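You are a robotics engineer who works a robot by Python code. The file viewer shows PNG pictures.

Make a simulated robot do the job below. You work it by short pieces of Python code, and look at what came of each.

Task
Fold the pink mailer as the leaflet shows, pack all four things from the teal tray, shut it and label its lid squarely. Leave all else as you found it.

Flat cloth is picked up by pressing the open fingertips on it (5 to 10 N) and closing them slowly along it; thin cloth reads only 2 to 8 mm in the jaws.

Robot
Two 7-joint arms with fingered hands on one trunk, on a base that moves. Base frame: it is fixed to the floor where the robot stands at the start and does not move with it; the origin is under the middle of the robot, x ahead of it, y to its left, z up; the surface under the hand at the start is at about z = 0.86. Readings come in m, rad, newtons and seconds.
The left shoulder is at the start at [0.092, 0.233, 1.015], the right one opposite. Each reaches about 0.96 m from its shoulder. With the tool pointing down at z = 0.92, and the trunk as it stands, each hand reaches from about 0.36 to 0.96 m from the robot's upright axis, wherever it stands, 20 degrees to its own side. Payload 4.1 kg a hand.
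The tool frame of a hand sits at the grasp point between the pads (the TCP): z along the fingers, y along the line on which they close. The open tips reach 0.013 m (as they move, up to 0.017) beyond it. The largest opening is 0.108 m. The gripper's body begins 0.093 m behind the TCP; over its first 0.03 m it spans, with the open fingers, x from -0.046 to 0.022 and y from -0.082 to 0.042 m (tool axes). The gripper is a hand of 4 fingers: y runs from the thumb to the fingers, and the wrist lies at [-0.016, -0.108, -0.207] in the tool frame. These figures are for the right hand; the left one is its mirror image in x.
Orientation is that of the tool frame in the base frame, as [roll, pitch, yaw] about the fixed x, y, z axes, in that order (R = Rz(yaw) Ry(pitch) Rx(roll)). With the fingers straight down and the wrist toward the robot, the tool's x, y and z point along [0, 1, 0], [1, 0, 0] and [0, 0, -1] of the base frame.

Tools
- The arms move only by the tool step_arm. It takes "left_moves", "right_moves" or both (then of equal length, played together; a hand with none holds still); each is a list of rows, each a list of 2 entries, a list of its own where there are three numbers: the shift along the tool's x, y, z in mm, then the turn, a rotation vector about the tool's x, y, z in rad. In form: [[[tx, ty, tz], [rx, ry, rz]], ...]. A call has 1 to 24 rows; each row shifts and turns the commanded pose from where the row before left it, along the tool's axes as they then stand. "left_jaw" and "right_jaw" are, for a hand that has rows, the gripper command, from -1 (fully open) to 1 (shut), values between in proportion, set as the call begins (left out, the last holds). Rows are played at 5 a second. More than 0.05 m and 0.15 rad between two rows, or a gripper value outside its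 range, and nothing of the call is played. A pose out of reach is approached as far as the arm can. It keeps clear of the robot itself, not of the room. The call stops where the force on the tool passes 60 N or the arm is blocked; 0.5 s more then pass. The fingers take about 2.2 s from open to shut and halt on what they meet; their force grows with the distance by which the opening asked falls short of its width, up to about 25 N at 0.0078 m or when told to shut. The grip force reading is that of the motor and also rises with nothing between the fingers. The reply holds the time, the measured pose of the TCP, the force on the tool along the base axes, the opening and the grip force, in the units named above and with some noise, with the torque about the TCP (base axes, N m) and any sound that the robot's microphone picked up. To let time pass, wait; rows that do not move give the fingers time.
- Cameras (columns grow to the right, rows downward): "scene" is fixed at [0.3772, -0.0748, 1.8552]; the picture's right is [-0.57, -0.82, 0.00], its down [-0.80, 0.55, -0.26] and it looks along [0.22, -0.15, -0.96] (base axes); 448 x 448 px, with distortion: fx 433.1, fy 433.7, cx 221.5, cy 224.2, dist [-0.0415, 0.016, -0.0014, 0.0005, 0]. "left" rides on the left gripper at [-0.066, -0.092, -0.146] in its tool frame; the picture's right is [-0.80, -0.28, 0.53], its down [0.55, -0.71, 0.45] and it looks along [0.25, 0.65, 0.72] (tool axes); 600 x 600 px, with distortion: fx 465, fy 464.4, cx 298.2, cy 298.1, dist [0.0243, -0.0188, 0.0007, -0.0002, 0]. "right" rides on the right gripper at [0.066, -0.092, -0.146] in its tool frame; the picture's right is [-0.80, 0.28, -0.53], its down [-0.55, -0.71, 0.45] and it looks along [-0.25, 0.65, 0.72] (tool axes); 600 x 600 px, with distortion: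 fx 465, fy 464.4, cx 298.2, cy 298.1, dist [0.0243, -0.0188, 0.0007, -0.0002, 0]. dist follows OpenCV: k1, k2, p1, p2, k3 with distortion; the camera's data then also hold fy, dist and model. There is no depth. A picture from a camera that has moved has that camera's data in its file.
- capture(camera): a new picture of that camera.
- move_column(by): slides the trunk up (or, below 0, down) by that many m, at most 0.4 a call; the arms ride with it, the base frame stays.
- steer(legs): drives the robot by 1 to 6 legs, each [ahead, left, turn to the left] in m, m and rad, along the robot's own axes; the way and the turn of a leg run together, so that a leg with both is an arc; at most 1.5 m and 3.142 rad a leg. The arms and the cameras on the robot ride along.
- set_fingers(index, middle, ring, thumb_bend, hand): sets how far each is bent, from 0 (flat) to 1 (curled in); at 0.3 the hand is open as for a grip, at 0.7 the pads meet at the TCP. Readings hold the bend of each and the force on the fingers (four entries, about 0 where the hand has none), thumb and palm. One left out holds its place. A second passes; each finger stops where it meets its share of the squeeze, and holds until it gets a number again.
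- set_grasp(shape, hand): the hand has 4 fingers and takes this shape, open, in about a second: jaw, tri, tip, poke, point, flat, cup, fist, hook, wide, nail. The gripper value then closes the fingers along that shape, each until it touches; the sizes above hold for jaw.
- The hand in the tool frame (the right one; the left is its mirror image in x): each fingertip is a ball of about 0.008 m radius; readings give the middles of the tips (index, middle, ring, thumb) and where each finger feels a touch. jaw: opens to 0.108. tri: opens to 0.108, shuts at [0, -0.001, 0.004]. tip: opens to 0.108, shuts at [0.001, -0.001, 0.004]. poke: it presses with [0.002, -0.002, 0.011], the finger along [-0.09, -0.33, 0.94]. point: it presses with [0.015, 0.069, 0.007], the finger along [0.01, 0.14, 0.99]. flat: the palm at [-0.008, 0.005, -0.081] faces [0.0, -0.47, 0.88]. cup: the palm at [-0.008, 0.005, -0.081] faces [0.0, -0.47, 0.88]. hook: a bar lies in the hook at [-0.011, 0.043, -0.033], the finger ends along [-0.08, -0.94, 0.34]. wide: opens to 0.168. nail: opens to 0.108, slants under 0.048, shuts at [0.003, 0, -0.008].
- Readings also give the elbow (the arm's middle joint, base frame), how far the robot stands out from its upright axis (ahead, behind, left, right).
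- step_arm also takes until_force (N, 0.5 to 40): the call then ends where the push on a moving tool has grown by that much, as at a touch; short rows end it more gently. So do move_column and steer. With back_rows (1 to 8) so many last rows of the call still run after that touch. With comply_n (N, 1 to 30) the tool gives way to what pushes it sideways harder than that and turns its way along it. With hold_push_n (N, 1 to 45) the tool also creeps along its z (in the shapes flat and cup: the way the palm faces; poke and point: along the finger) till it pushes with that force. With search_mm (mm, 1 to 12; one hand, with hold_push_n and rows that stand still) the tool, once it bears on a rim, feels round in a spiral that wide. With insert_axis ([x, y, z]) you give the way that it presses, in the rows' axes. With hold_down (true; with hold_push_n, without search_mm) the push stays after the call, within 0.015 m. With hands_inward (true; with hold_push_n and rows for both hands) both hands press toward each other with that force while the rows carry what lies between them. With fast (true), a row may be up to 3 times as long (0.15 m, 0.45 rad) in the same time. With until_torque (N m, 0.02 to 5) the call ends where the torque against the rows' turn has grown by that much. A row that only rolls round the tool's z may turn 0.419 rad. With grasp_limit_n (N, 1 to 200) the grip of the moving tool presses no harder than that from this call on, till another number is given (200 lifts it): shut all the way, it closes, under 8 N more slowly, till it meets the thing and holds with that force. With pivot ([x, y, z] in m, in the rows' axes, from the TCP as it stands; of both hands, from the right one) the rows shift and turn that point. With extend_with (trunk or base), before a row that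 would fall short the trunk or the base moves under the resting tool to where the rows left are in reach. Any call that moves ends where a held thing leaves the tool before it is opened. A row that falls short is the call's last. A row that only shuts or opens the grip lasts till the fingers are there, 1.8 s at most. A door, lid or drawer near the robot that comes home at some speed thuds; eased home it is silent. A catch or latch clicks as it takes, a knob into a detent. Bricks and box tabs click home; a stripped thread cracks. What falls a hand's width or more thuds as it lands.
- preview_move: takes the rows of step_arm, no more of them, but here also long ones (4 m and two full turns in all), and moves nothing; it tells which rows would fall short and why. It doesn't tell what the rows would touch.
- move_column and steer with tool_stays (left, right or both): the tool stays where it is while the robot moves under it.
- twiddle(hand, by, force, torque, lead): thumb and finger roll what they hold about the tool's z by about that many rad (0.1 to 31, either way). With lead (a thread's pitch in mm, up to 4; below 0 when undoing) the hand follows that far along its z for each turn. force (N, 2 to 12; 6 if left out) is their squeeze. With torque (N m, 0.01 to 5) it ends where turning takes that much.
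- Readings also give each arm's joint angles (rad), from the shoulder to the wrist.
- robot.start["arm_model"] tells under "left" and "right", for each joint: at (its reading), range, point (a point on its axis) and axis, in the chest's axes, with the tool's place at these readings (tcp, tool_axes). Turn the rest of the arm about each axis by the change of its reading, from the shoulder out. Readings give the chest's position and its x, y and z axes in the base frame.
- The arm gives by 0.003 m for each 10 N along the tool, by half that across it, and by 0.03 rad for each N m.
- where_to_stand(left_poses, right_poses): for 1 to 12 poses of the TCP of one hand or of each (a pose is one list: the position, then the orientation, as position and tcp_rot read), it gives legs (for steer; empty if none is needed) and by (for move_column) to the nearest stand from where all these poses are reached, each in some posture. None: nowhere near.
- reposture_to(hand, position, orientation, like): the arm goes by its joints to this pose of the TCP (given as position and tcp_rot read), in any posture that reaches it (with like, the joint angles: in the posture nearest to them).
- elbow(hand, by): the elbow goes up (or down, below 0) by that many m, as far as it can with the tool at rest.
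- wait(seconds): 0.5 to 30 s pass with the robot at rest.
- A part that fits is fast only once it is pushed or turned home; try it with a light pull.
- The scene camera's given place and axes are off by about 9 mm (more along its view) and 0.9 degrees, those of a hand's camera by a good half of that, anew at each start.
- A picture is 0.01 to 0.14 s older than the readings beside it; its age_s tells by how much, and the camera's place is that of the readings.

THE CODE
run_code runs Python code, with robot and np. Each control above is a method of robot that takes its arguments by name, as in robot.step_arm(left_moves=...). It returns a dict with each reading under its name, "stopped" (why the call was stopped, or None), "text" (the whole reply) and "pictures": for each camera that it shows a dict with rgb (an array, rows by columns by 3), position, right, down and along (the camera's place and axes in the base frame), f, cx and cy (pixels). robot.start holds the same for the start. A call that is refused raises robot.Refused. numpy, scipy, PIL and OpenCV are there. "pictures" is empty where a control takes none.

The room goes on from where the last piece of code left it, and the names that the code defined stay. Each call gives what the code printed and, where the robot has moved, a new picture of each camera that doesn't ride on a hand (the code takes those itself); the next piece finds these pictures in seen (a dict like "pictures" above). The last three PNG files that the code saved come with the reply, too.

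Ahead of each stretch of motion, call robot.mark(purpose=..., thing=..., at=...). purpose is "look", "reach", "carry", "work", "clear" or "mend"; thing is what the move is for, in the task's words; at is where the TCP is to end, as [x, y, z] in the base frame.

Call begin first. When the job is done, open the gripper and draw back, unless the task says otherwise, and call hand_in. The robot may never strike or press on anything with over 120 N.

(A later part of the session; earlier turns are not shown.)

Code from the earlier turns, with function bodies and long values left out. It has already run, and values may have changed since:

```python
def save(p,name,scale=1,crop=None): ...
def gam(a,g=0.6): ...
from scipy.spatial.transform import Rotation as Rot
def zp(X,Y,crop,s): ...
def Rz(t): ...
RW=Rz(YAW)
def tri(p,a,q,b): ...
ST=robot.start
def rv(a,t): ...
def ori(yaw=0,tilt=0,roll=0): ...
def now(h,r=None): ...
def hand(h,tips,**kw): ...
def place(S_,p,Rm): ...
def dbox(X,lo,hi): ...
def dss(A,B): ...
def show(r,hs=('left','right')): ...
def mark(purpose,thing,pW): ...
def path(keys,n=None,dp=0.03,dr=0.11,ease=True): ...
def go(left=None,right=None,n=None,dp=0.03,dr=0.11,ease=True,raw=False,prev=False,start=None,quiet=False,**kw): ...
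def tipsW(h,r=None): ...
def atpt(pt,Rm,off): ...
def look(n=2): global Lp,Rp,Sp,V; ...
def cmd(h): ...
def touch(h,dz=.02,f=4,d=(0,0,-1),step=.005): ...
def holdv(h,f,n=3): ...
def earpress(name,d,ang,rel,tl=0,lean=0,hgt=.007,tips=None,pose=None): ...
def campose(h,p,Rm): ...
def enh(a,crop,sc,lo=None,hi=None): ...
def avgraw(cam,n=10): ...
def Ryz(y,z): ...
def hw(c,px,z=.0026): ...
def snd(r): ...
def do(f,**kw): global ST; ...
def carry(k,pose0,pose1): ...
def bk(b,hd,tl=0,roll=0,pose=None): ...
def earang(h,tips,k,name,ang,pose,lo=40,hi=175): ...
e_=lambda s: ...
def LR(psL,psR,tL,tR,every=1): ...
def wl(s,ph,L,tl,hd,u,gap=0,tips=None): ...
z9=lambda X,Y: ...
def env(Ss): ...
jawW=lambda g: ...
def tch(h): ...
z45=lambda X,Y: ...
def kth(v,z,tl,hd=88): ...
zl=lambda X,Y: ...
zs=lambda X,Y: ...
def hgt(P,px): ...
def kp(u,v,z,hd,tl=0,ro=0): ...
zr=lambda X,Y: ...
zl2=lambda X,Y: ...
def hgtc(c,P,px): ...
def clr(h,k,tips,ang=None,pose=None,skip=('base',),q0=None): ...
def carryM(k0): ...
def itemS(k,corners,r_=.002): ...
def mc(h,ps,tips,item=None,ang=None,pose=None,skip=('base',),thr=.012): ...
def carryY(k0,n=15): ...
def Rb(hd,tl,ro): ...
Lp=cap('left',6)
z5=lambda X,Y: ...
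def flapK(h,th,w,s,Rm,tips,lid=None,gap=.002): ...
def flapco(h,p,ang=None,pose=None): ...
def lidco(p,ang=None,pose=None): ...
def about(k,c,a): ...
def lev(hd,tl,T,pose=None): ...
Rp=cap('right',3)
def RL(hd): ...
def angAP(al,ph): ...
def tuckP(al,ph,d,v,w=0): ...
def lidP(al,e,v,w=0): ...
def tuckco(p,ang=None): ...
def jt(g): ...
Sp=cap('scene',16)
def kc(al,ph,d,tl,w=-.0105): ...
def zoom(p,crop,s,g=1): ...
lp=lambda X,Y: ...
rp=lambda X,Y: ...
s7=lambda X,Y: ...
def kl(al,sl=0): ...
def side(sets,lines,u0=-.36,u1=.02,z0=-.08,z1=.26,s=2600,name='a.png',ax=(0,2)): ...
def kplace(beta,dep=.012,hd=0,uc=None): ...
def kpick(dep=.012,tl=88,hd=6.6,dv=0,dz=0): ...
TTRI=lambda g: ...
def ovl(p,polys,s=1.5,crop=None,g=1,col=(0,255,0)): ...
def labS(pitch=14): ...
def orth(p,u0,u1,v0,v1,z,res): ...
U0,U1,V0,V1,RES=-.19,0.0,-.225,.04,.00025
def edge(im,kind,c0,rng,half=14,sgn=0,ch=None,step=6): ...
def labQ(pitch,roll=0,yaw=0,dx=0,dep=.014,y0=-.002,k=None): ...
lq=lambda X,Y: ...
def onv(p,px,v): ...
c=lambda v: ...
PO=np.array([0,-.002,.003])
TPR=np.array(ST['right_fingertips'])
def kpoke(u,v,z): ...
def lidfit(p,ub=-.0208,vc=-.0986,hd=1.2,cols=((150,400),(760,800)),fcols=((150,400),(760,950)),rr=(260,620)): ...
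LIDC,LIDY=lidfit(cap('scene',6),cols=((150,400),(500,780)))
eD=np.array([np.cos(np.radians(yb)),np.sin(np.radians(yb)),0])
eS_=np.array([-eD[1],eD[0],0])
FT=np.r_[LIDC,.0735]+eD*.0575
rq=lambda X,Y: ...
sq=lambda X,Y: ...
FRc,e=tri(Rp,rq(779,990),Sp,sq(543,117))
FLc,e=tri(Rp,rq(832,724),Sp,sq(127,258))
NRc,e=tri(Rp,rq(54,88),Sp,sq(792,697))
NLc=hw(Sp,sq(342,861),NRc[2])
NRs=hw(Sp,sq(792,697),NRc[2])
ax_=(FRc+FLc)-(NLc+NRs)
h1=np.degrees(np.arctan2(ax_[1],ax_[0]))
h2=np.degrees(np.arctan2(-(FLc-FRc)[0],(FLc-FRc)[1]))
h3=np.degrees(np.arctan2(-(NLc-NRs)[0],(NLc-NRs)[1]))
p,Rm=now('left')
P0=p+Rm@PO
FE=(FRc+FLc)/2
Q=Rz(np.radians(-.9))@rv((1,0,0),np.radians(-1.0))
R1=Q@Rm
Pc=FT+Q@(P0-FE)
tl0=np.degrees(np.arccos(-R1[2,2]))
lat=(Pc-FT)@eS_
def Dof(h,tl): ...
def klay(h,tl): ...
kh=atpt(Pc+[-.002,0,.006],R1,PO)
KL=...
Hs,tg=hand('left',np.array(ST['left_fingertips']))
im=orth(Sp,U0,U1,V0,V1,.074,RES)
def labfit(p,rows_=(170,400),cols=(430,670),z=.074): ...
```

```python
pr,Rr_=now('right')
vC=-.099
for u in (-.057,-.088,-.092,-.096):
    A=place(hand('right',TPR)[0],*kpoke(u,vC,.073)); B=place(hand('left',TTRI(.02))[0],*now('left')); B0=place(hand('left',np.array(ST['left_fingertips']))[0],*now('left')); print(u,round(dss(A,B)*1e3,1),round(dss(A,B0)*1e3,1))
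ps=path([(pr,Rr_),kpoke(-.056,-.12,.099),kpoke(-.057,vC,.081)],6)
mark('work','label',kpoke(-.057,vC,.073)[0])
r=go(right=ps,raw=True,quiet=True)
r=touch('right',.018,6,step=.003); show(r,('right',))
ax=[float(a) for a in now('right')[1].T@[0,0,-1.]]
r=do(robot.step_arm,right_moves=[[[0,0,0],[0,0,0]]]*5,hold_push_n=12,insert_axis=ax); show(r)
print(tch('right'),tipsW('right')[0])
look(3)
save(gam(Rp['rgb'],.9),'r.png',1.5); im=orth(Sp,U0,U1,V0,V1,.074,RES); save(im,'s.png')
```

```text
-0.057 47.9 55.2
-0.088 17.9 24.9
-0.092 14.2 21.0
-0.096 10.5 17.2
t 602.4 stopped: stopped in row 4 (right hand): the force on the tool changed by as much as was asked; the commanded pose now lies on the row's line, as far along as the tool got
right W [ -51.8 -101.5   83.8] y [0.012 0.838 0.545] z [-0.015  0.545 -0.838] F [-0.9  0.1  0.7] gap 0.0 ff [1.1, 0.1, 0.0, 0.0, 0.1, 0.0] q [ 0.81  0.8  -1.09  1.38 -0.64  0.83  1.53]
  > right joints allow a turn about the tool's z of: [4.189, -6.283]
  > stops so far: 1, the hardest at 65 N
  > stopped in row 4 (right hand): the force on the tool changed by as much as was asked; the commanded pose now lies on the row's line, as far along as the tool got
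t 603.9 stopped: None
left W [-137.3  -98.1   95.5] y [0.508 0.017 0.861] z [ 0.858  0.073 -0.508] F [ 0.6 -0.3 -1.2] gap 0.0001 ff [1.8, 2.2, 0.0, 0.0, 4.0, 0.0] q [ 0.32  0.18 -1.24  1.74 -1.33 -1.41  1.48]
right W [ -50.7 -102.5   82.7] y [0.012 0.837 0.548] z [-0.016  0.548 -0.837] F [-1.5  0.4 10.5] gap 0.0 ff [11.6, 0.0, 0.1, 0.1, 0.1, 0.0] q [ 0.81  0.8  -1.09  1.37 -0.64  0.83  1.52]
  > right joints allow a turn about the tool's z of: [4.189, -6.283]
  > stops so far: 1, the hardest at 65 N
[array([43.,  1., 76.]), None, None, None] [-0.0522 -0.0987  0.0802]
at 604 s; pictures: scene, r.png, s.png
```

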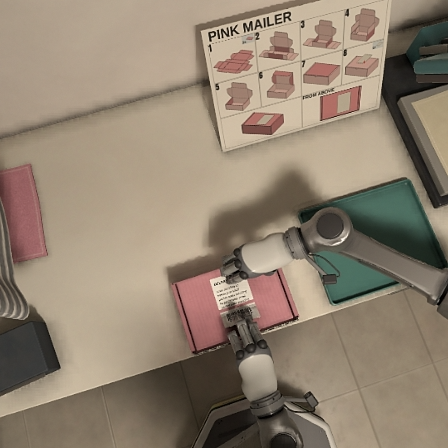

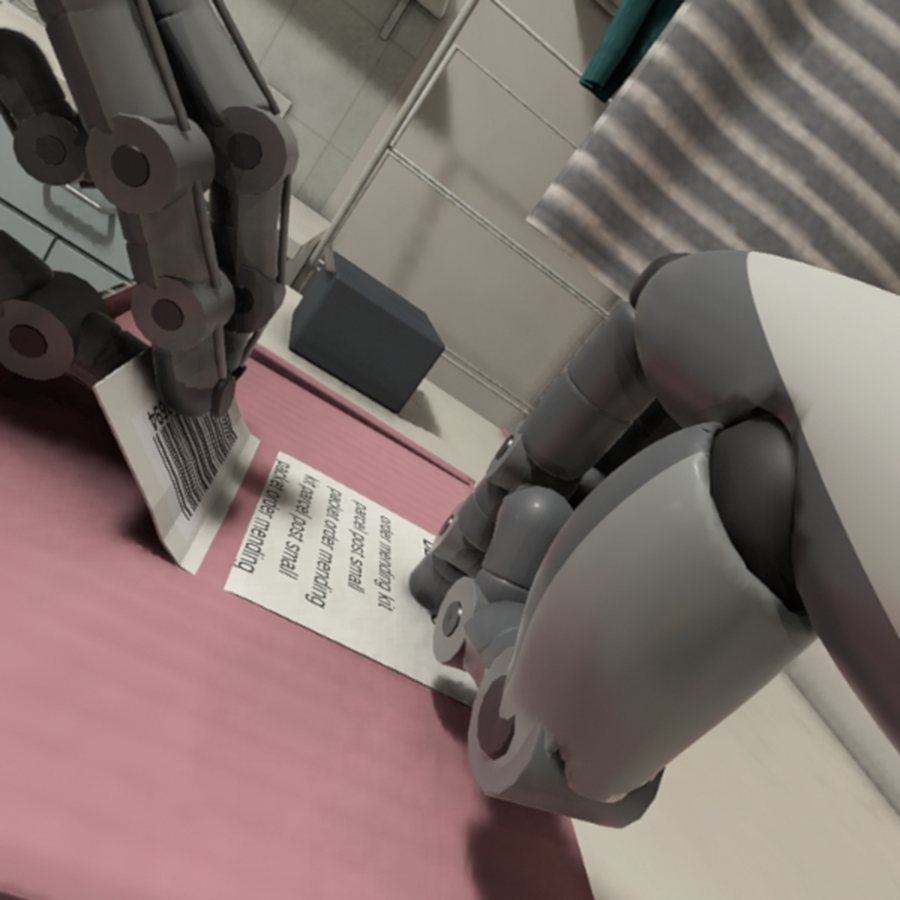

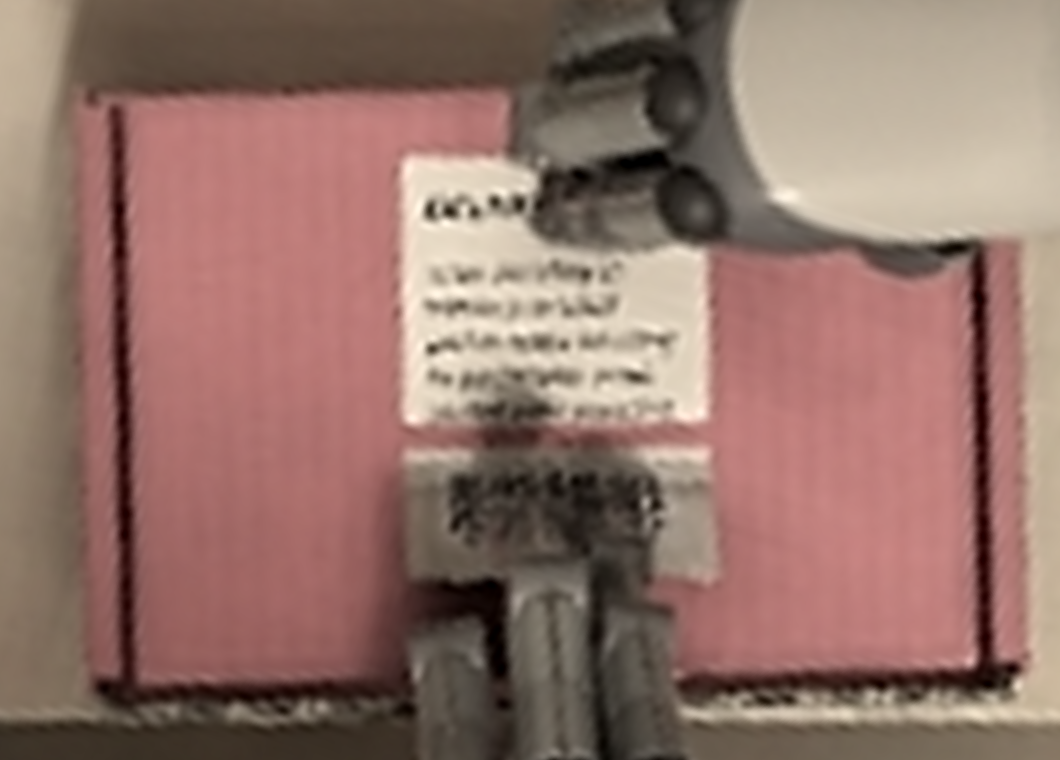

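```python
pr,Rr_=cmd('right'); b=tipsW('right')[0]
ps=path([(pr,Rr_),kpoke(-.058,vC,.084),kpoke(-.078,vC,.088),kpoke(-.093,vC,.078)],6)
mark('work','label',kpoke(-.093,vC,.072)[0])
r=go(right=ps,raw=True,start={'right':(pr,Rr_)},quiet=True); print(tipsW('right')[0],ST['right_force'])
r=touch('right',.016,4,step=.002); show(r,('right',))
r=holdv('right',12,5); show(r)
print(tch('right'),tipsW('right')[0])
look(3)
save(gam(Rp['rgb'],.9),'r.png',1.5); im=orth(Sp,U0,U1,V0,V1,.074,RES); save(im,'s.png')
```

```text
[-0.0969 -0.1031  0.0824] [-0.3, 0.0, -0.7]
t 607.0 stopped: stopped in row 5 (right hand): the force on the tool changed by as much as was asked; the commanded pose now lies on the row's line, as far along as the tool got
right W [ -91.9 -102.4   82.9] y [0.017 0.841 0.541] z [-0.008  0.541 -0.841] F [ 0.3 -0.   1. ] gap 0.0 ff [1.7, 0.0, 0.0, 0.0, 0.0, 0.0] q [ 0.76  0.87 -1.1   1.54 -0.68  0.73  1.57]
  > right joints allow a turn about the tool's z of: [3.142, -6.283]
  > stops so far: 1, the hardest at 65 N
  > stopped in row 5 (right hand): the force on the tool changed by as much as was asked; the commanded pose now lies on the row's line, as far along as the tool got
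t 608.5 stopped: None
left W [-137.4  -98.1   95.6] y [0.509 0.017 0.86 ] z [ 0.858  0.074 -0.509] F [ 2.3  0.6 -1.6] gap 0.0001 ff [1.9, 2.2, 0.1, 0.0, 4.2, 0.1] q [ 0.32  0.18 -1.24  1.74 -1.33 -1.41  1.48]
right W [ -93.3 -103.6   82.1] y [0.017 0.838 0.546] z [-0.006  0.546 -0.838] F [ 0.2 -2.  13.8] gap 0.0 ff [13.2, 0.0, 0.0, 0.1, 0.0, 0.0] q [ 0.75  0.87 -1.09  1.54 -0.67  0.74  1.56]
  > right joints allow a turn about the tool's z of: [3.142, -6.283]
  > stops so far: 1, the hardest at 65 N
[array([ 1.,  2., 74.]), None, None, None] [-0.0948 -0.0999  0.0802]
at 609 s; pictures: scene, r.png, s.png
```

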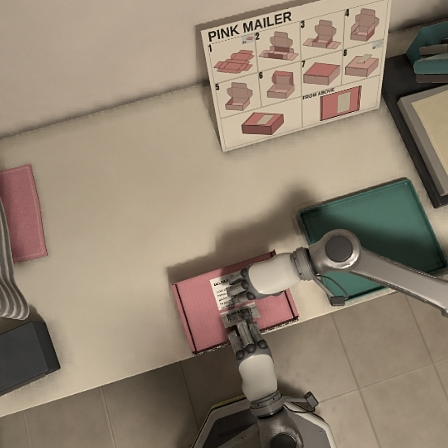

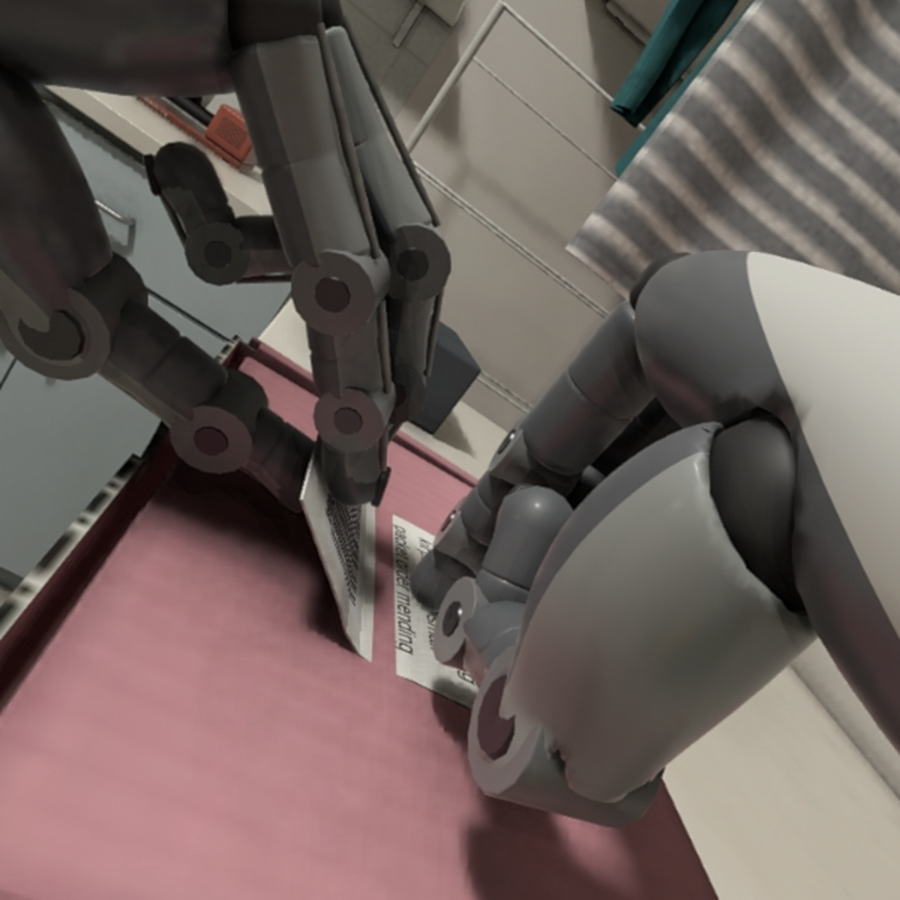

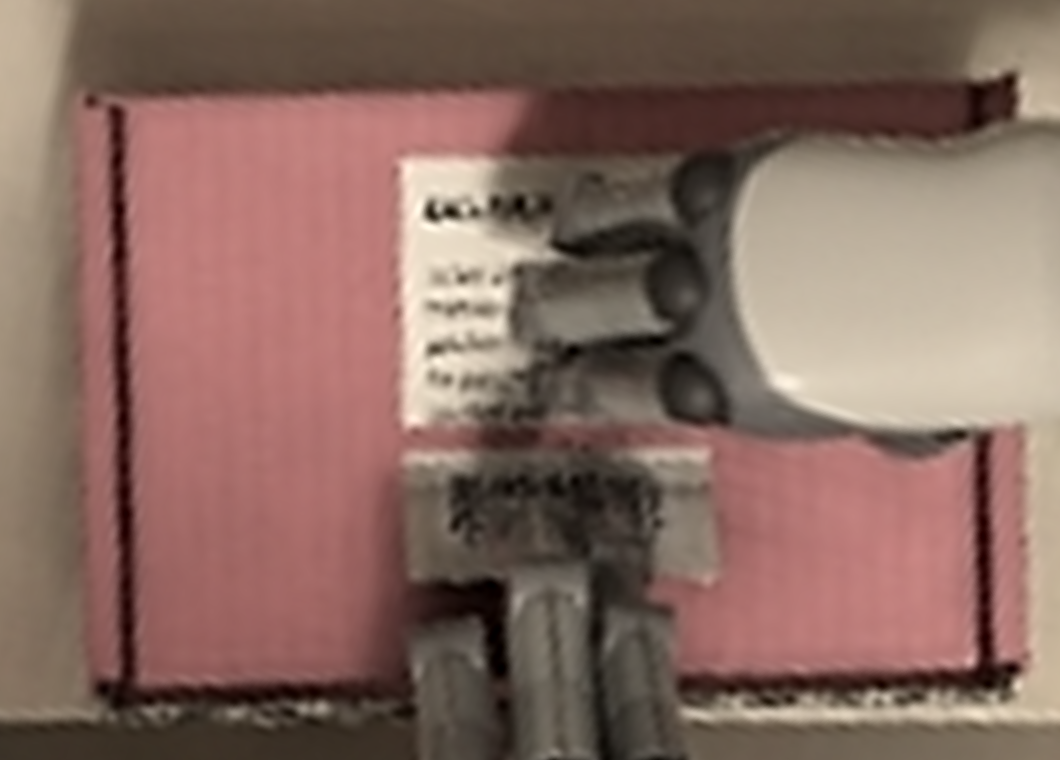

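```python
mark('clear','label',now('left')[0])
r=do(robot.set_fingers,index=.63,middle=.63,thumb_bend=.69,hand='left'); show(r)
print(ST['left_fingertips'],ST.get('left_touch'),ST['left_bend'],ST['left_grasp_force'])
look(2)
save(zoom(Rp,(60,200,340,480),3.4,.8),'r.png')
```

```text
t 609.8 stopped: None
left W [-137.8  -98.2   95.8] y [0.509 0.017 0.86 ] z [ 0.858  0.073 -0.509] F [ 0.9 -0.7 -1.2] gap 0.0079 ff [0.1, 0.0, 0.0, 0.1, 0.9, 0.1] q [ 0.32  0.18 -1.24  1.74 -1.33 -1.41  1.48]
right W [ -92.9 -102.5   80.9] y [0.016 0.839 0.543] z [-0.006  0.544 -0.839] F [-0.2 -0.3 12.1] gap 0.0 ff [11.7, 0.0, 0.1, 0.0, 0.0, 0.0] q [ 0.75  0.86 -1.1   1.54 -0.68  0.74  1.56]
  > stops so far: 1, the hardest at 65 N
[[-0.0093, 0.011, 0.0055], [0.01, 0.0108, 0.0042], [0.0272, -0.0055, -0.0686], [-0.0014, -0.0106, 0.0024]] [None, None, None, [-0.0015, -0.0028, 0.0043]] [0.66, 0.68, 1.0, 0.69] 0.2
at 610 s; pictures: scene, r.png
```

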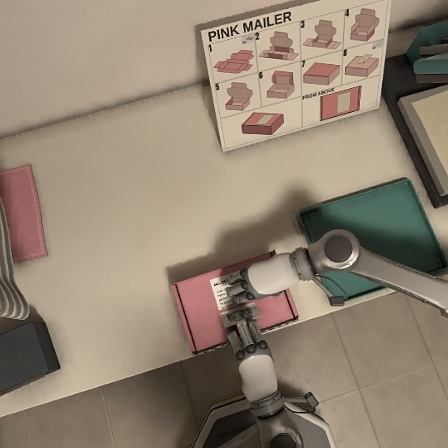

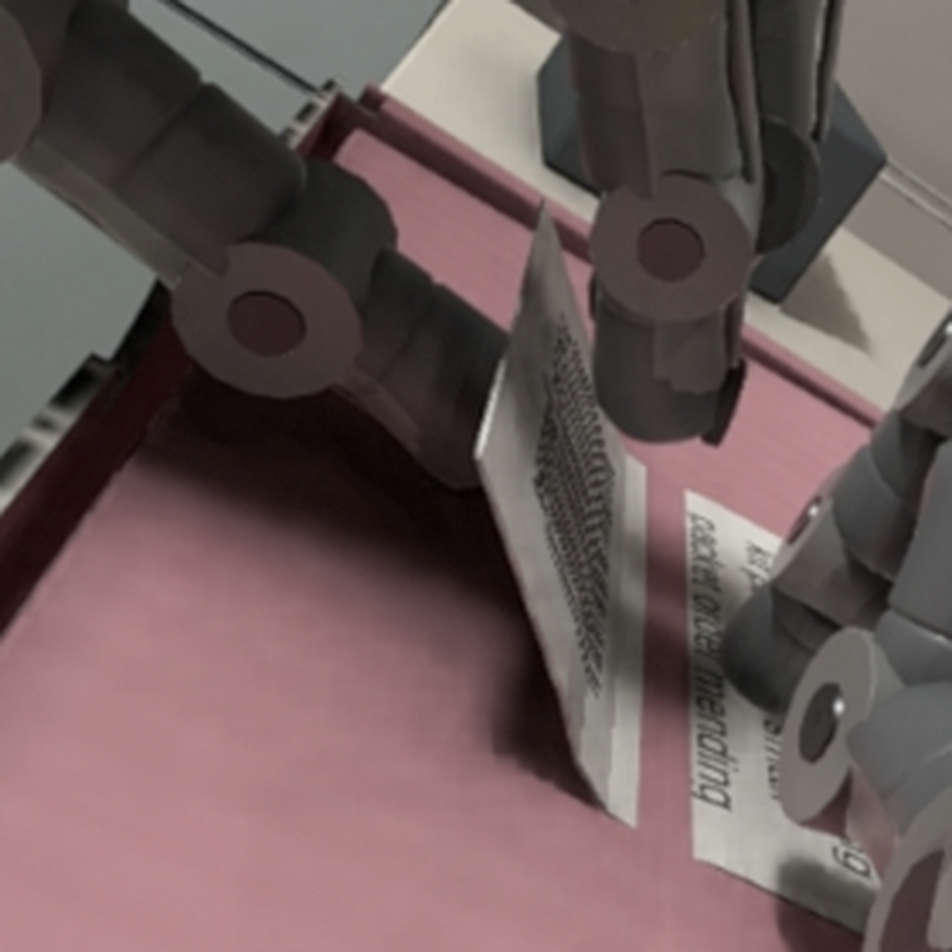

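```python
p,Rm=now('left'); db=-eD*np.cos(np.radians(17))+np.array([0,0,np.sin(np.radians(17))])
ps=[(p+db*a,Rm) for a in (.002,.005,.008,.012,.016,.020,.025,.030,.035)]
mark('clear','label',ps[-1][0])
r=go(left=ps,raw=True,until_force=4)
print(ST['left_fingertips'],ST.get('left_touch'),ST['left_bend'],ST['right_force'])
look(3)
save(gam(Rp['rgb'],.85),'r.png',1.5); im=orth(Sp,U0,U1,V0,V1,.074,RES); save(im,'s.png')
```

```text
t 611.0 stopped: stopped in row 3 (left hand): the force on the tool changed by as much as was asked; the commanded pose now lies on the row's line, as far along as the tool got
left W [-140.9  -98.4   96.6] y [0.509 0.017 0.86 ] z [ 0.858  0.073 -0.509] F [ 1.2 -1.4 -0.8] gap 0.0119 ff [0.0, 0.0, 0.1, 0.0, 0.5, 0.0] q [ 0.31  0.18 -1.25  1.74 -1.33 -1.41  1.48]
  > left joints allow a turn about the tool's z of: [4.712, -0.698]
  > stops so far: 1, the hardest at 65 N
  > stopped in row 3 (left hand): the force on the tool changed by as much as was asked; the commanded pose now lies on the row's line, as far along as the tool got
[[-0.0099, 0.0133, 0.0048], [0.0104, 0.0138, 0.0044], [0.0272, -0.0055, -0.0686], [-0.0005, -0.0124, 0.0038]] [None, None, None, [-0.001, -0.0047, 0.0038]] [0.65, 0.65, 1.0, 0.68] [-0.5, -1.0, 11.1]
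at 611 s; pictures: scene, r.png, s.png
```

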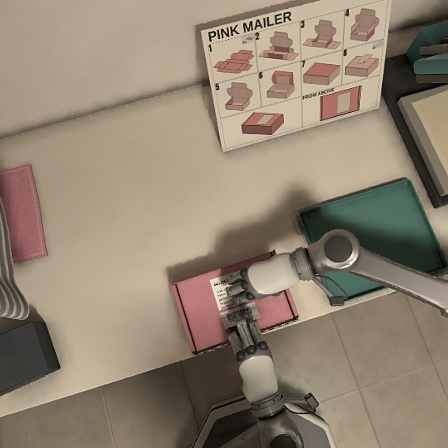

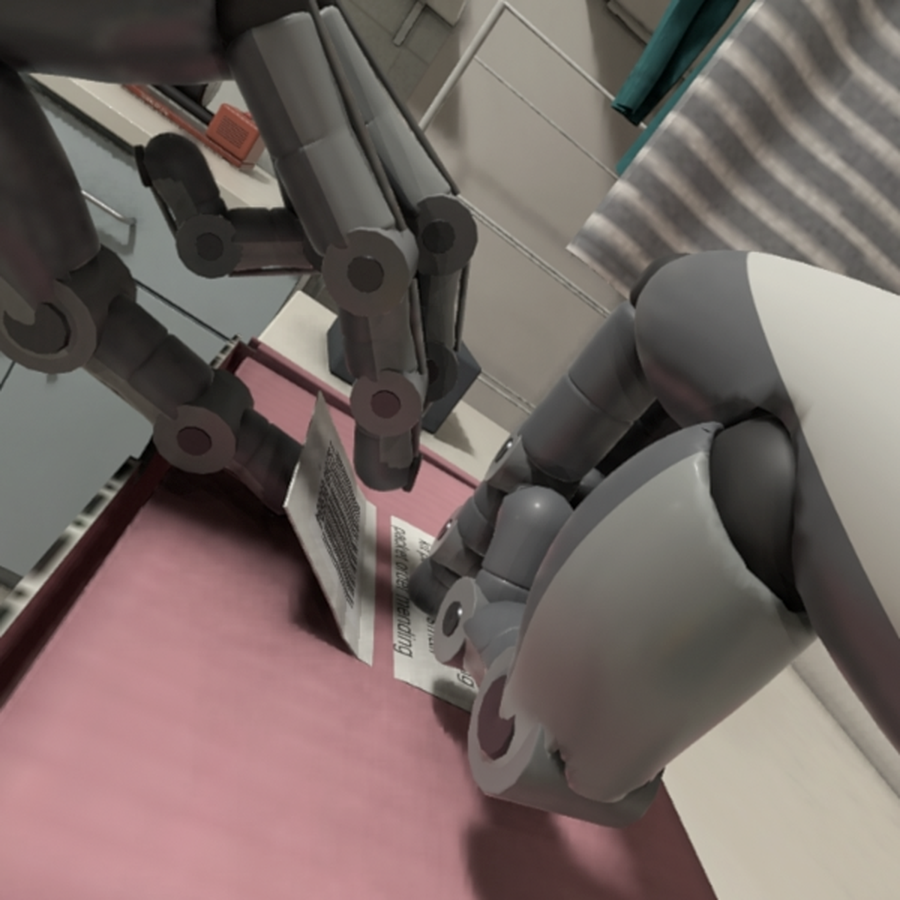

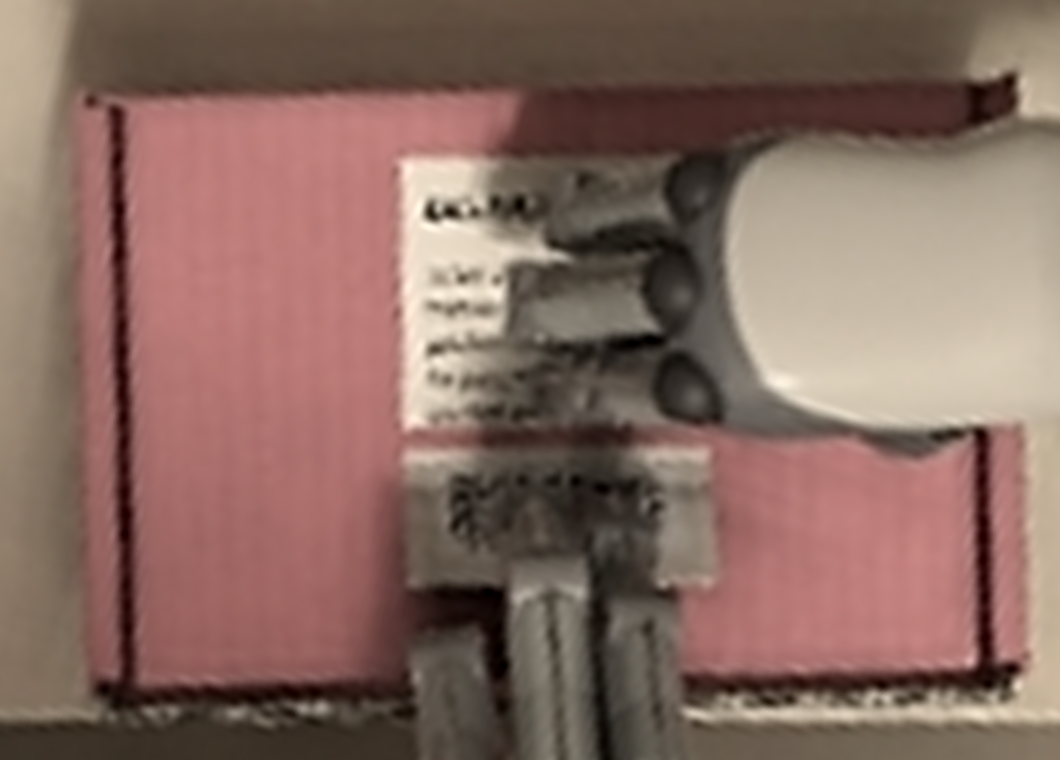

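```python
p,Rm=now('left'); dr_=-eD*np.cos(np.radians(30))+np.array([0,0,np.sin(np.radians(30))])
def mf(h='left'): return (np.array(ST.get(h+'_mean force',ST[h+'_force']))@RW).round(2)
last=(p,Rm)
mark('clear','label',p+dr_*.008)
for i in range(1,5):
    k=(p+dr_*.002*i,Rm)
    r=go(left=[k]*4,raw=True,start={'left':last},quiet=True); last=k
    F=mf(); print(i,ST['time'],'moved',round((now('left')[0]-p)@dr_*1e3,1),'F',F,'ff',ST['left_finger forces'],ST['left_fingertips'][3],ST.get('left_touch'),'R',mf('right'))
    if np.linalg.norm(F)>5: break
look(3)
save(zoom(Rp,(60,200,340,480),3.4,.8),'r.png'); im=orth(Sp,U0,U1,V0,V1,.074,RES); save(im,'s.png')
```

```text
1 612.3 moved 1.9 F [ 1.73  0.52 -1.6 ] ff [0.1, 0.0, 0.1, 0.0, 0.4, 0.0] [-0.0003, -0.0129, 0.0038] [None, None, None, [-0.0004, -0.0047, 0.0038]] R [-0.28 -0.51 11.19]
2 613.7 moved 3.1 F [ 1.01 -0.42 -0.67] ff [0.0, 0.1, 0.0, 0.0, 0.0, 0.1] [-0.0013, -0.0089, 0.0027] None R [ 0.34 -0.06 11.17]
3 615.0 moved 4.8 F [-0.04  0.04 -0.07] ff [0.0, 0.0, 0.1, 0.0, 0.0, 0.0] [-0.0013, -0.0096, 0.0032] None R [ 0.2  -0.81 10.84]
4 616.2 moved 8.0 F [-0.14  0.11 -0.07] ff [0.0, 0.0, 0.0, 0.1, 0.1, 0.0] [-0.0013, -0.0096, 0.0032] None R [-1.59 -3.44 12.19]
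at 616 s; pictures: scene, r.png, s.png
```

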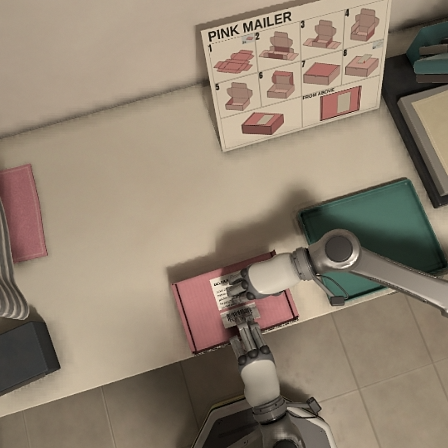

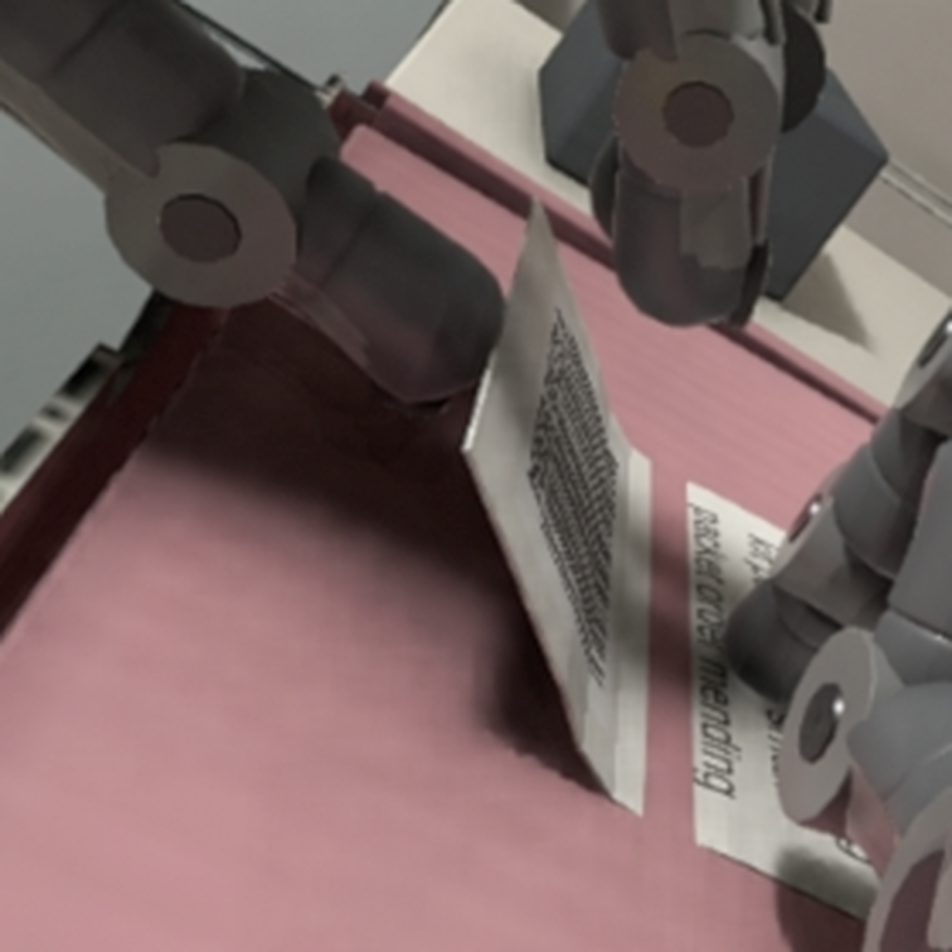

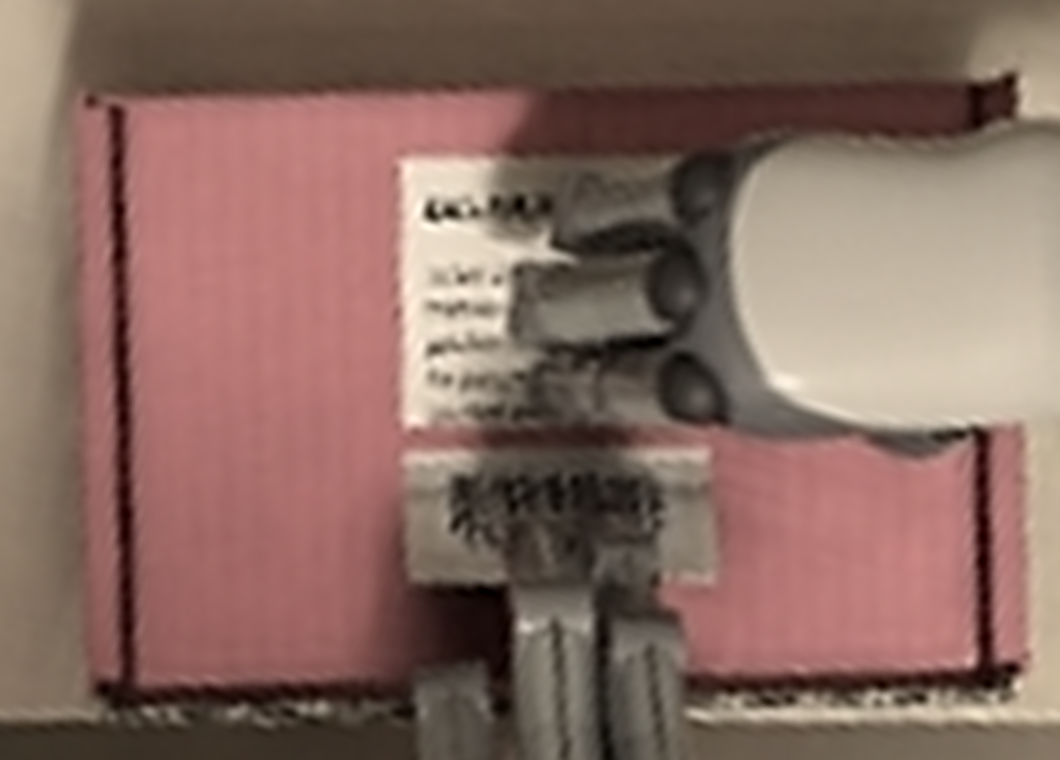

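```python
p,Rm=now('left')
ps=[(p+dr_*a,Rm) for a in (.004,.009,.014,.019,.024,.029)]
mark('clear','label',ps[-1][0])
r=go(left=ps,raw=True,until_force=3.5)
print(ST['left_fingertips'],ST.get('left_touch'),ST['right_force'])
look(3)
save(gam(Rp['rgb'],.85),'r.png',1.5); im=orth(Sp,U0,U1,V0,V1,.074,RES); save(im,'s.png')
```

```text
t 617.8 stopped: None
left W [-172.9  -97.6  112.9] y [0.509 0.017 0.86 ] z [ 0.858  0.074 -0.509] F [-0.4  0.4 -1.3] gap 0.015 ff [0.0, 0.1, 0.0, 0.0, 0.0, 0.0] q [ 0.27  0.16 -1.28  1.83 -1.37 -1.44  1.4 ]
  > left joints allow a turn about the tool's z of: [5.061, -0.698]
  > stops so far: 1, the hardest at 65 N
[[-0.0091, 0.02, 0.0054], [0.0095, 0.0164, 0.0045], [0.0272, -0.0055, -0.0686], [-0.0013, -0.0096, 0.0032]] None [-2.8, -4.2, 11.3]
at 618 s; pictures: scene, r.png, s.png
```

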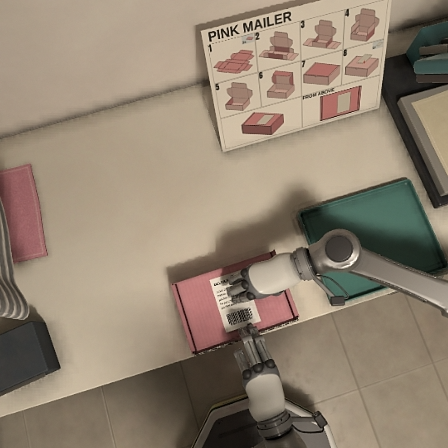

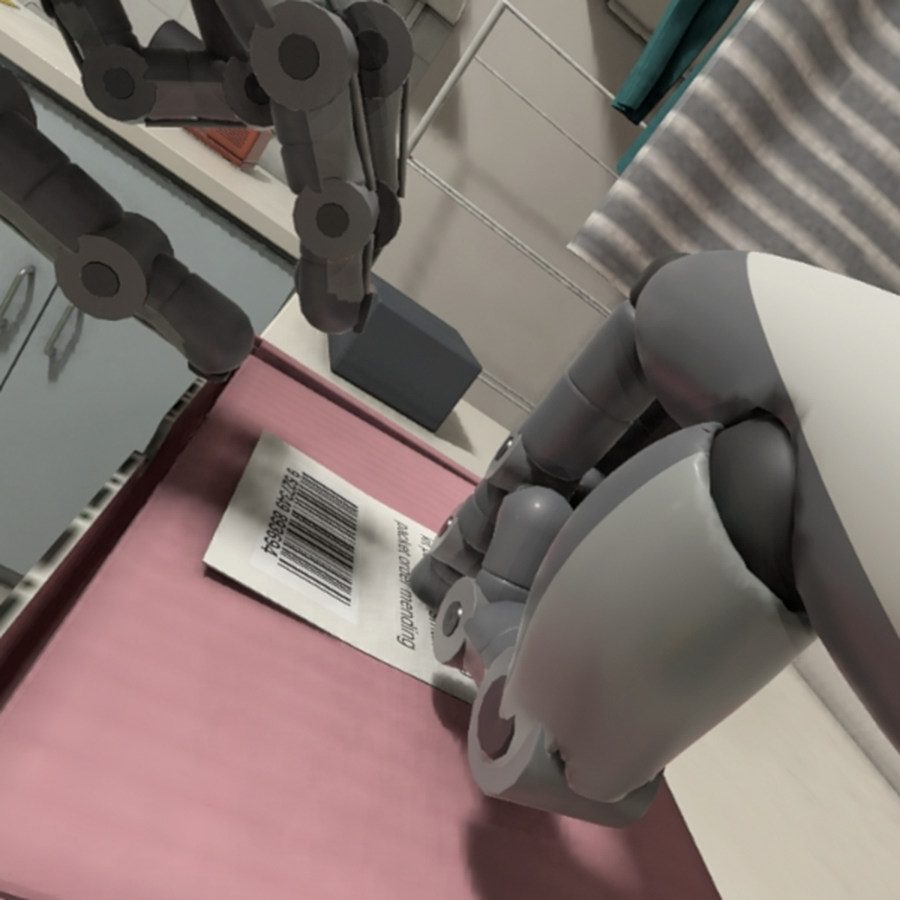

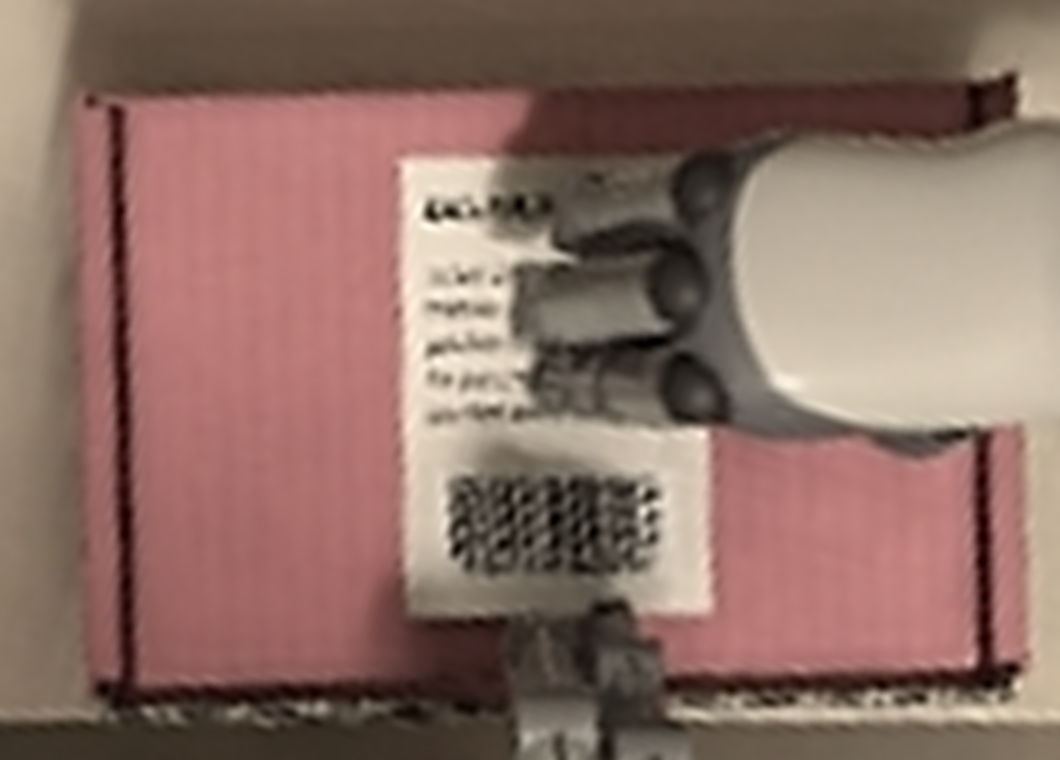

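```python
p,Rm=now('left'); pr,Rr_=cmd('right'); b=tipsW('right')[0]; print(b)
KLE=(np.array([-.265,-.01,.175]),ori(5,56,0))
n=9
PL=path([(p,Rm),(p+[-.04,.012,.026],Rm),KLE],n)
PR=path([(pr,Rr_),kpoke(b[0]-.002,b[1],.083),kpoke(-.114,vC,.088),kpoke(-.132,vC,.080)],7); PR=[(pr,Rr_)]*2+PR
print([round(dss(place(hand('right',TPR)[0],*a),place(hand('left',TTRI(min(.108,.015+.01*(i+1))))[0],*b_))*1e3) for i,(a,b_) in enumerate(zip(PR,PL))])
go(left=PL,right=PR,raw=True,start={'right':(pr,Rr_)},prev=True)
mark('work','label',kpoke(-.133,vC,.071)[0])
r=go(left=PL,right=PR,raw=True,start={'right':(pr,Rr_)},left_jaw=-1.0,grasp_limit_n=200); print(tipsW('right')[0],ST['right_force'])
r=touch('right',.018,4,step=.002); show(r,('right',))
ax=[float(a) for a in now('right')[1].T@[0,0,-1.]]
r=do(robot.step_arm,right_moves=[[[0,0,0],[0,0,0]]]*6,hold_push_n=12,insert_axis=ax); show(r)
print(tch('right'),tipsW('right')[0])
look(3)
save(gam(Rp['rgb'],.9),'r.png',1.5); save(gam(Lp['rgb'],.9),'l.png',1.5); im=orth(Sp,U0,U1,V0,V1,.074,RES); save(im,'s.png')
```

```text
[-0.0931 -0.0989  0.0775]
[51, 61, 72, 84, 93, 98, 107, 116, 126]
9 rows left hand would fall short: row 7, 8, 9 (row 7: the arm would meet the robot's body; short by 0.019 m and 0.017 rad; the last pose is in reach with the trunk moved by 0.05 m; with extend_with the robot looks for a place from which the rows are in reach)
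left fingertips at the last pose, as now bent (base frame): [[0.313, -0.027, 1.049], [0.315, -0.008, 1.048], [0.247, 0.024, 1.071], [0.297, -0.016, 1.026]]
right fingertips at the last pose, as now bent (base frame): [[0.399, -0.136, 0.948], [0.401, -0.174, 0.99], [0.415, -0.186, 0.995], [0.387, -0.165, 0.985]]
t 619.7 stopped: None
left W [-243.9  -56.9  162.4] y [0.521 0.027 0.853] z [ 0.85   0.077 -0.521] F [ 0.6 -0.5  0.1] gap 0.1028 ff [0.0, 0.0, 0.1, 0.0, 0.1, 0.0] q [ 0.18  0.22 -1.36  2.11 -1.44 -1.53  1.2 ]
right W [-120.  -100.9   97.7] y [0.018 0.838 0.545] z [-0.019  0.545 -0.838] F [ 0.2  0.5 -0.1] gap 0.0 ff [0.0, 0.1, 0.1, 0.0, 0.1, 0.0] q [ 0.74  0.92 -1.1   1.65 -0.7   0.69  1.61]
  > left hand out of reach, approached as far as the arm can: row 7 (row 7: the arm would meet the robot's body; short by 0.02 m and 0.017 rad)
  > left joints allow a turn about the tool's z of: [0.0, -0.873]
  > right joints allow a turn about the tool's z of: [2.967, -6.283]
  > stops so far: 1, the hardest at 65 N
[-0.1234 -0.098   0.095 ] [0.3, 0.4, -0.1]
t 622.3 stopped: stopped in row 9 (right hand): the force on the tool changed by as much as was asked; the commanded pose now lies on the row's line, as far along as the tool got
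right W [-120.1 -103.6   81.2] y [0.014 0.839 0.543] z [-0.022  0.544 -0.839] F [-0.4 -0.7  2.4] gap 0.0 ff [1.9, 0.0, 0.1, 0.0, 0.1, 0.0] q [ 0.72  0.9  -1.1   1.62 -0.69  0.7   1.58]
  > right joints allow a turn about the tool's z of: [3.142, -6.283]
  > stops so far: 1, the hardest at 65 N
  > stopped in row 9 (right hand): the force on the tool changed by as much as was asked; the commanded pose now lies on the row's line, as far along as the tool got
t 623.8 stopped: None
left W [-243.4  -58.2  162.8] y [0.521 0.027 0.853] z [ 0.85   0.077 -0.521] F [0.2 0.2 0.1] gap 0.107 ff [0.0, 0.0, 0.0, 0.0, 0.0, 0.1] q [ 0.18  0.22 -1.36  2.11 -1.44 -1.53  1.21]
right W [-121.  -103.5   79.7] y [0.016 0.836 0.549] z [-0.017  0.549 -0.835] F [-0.9 -1.5 12.3] gap 0.0 ff [11.2, 0.1, 0.0, 0.0, 0.0, 0.0] q [ 0.72  0.9  -1.1   1.62 -0.69  0.7   1.57]
  > right joints allow a turn about the tool's z of: [3.142, -6.283]
  > stops so far: 1, the hardest at 65 N
[array([-25.,   2.,  72.]), None, None, None] [-0.1231 -0.1001  0.077 ]
at 624 s; pictures: scene, r.png, l.png, s.png
```

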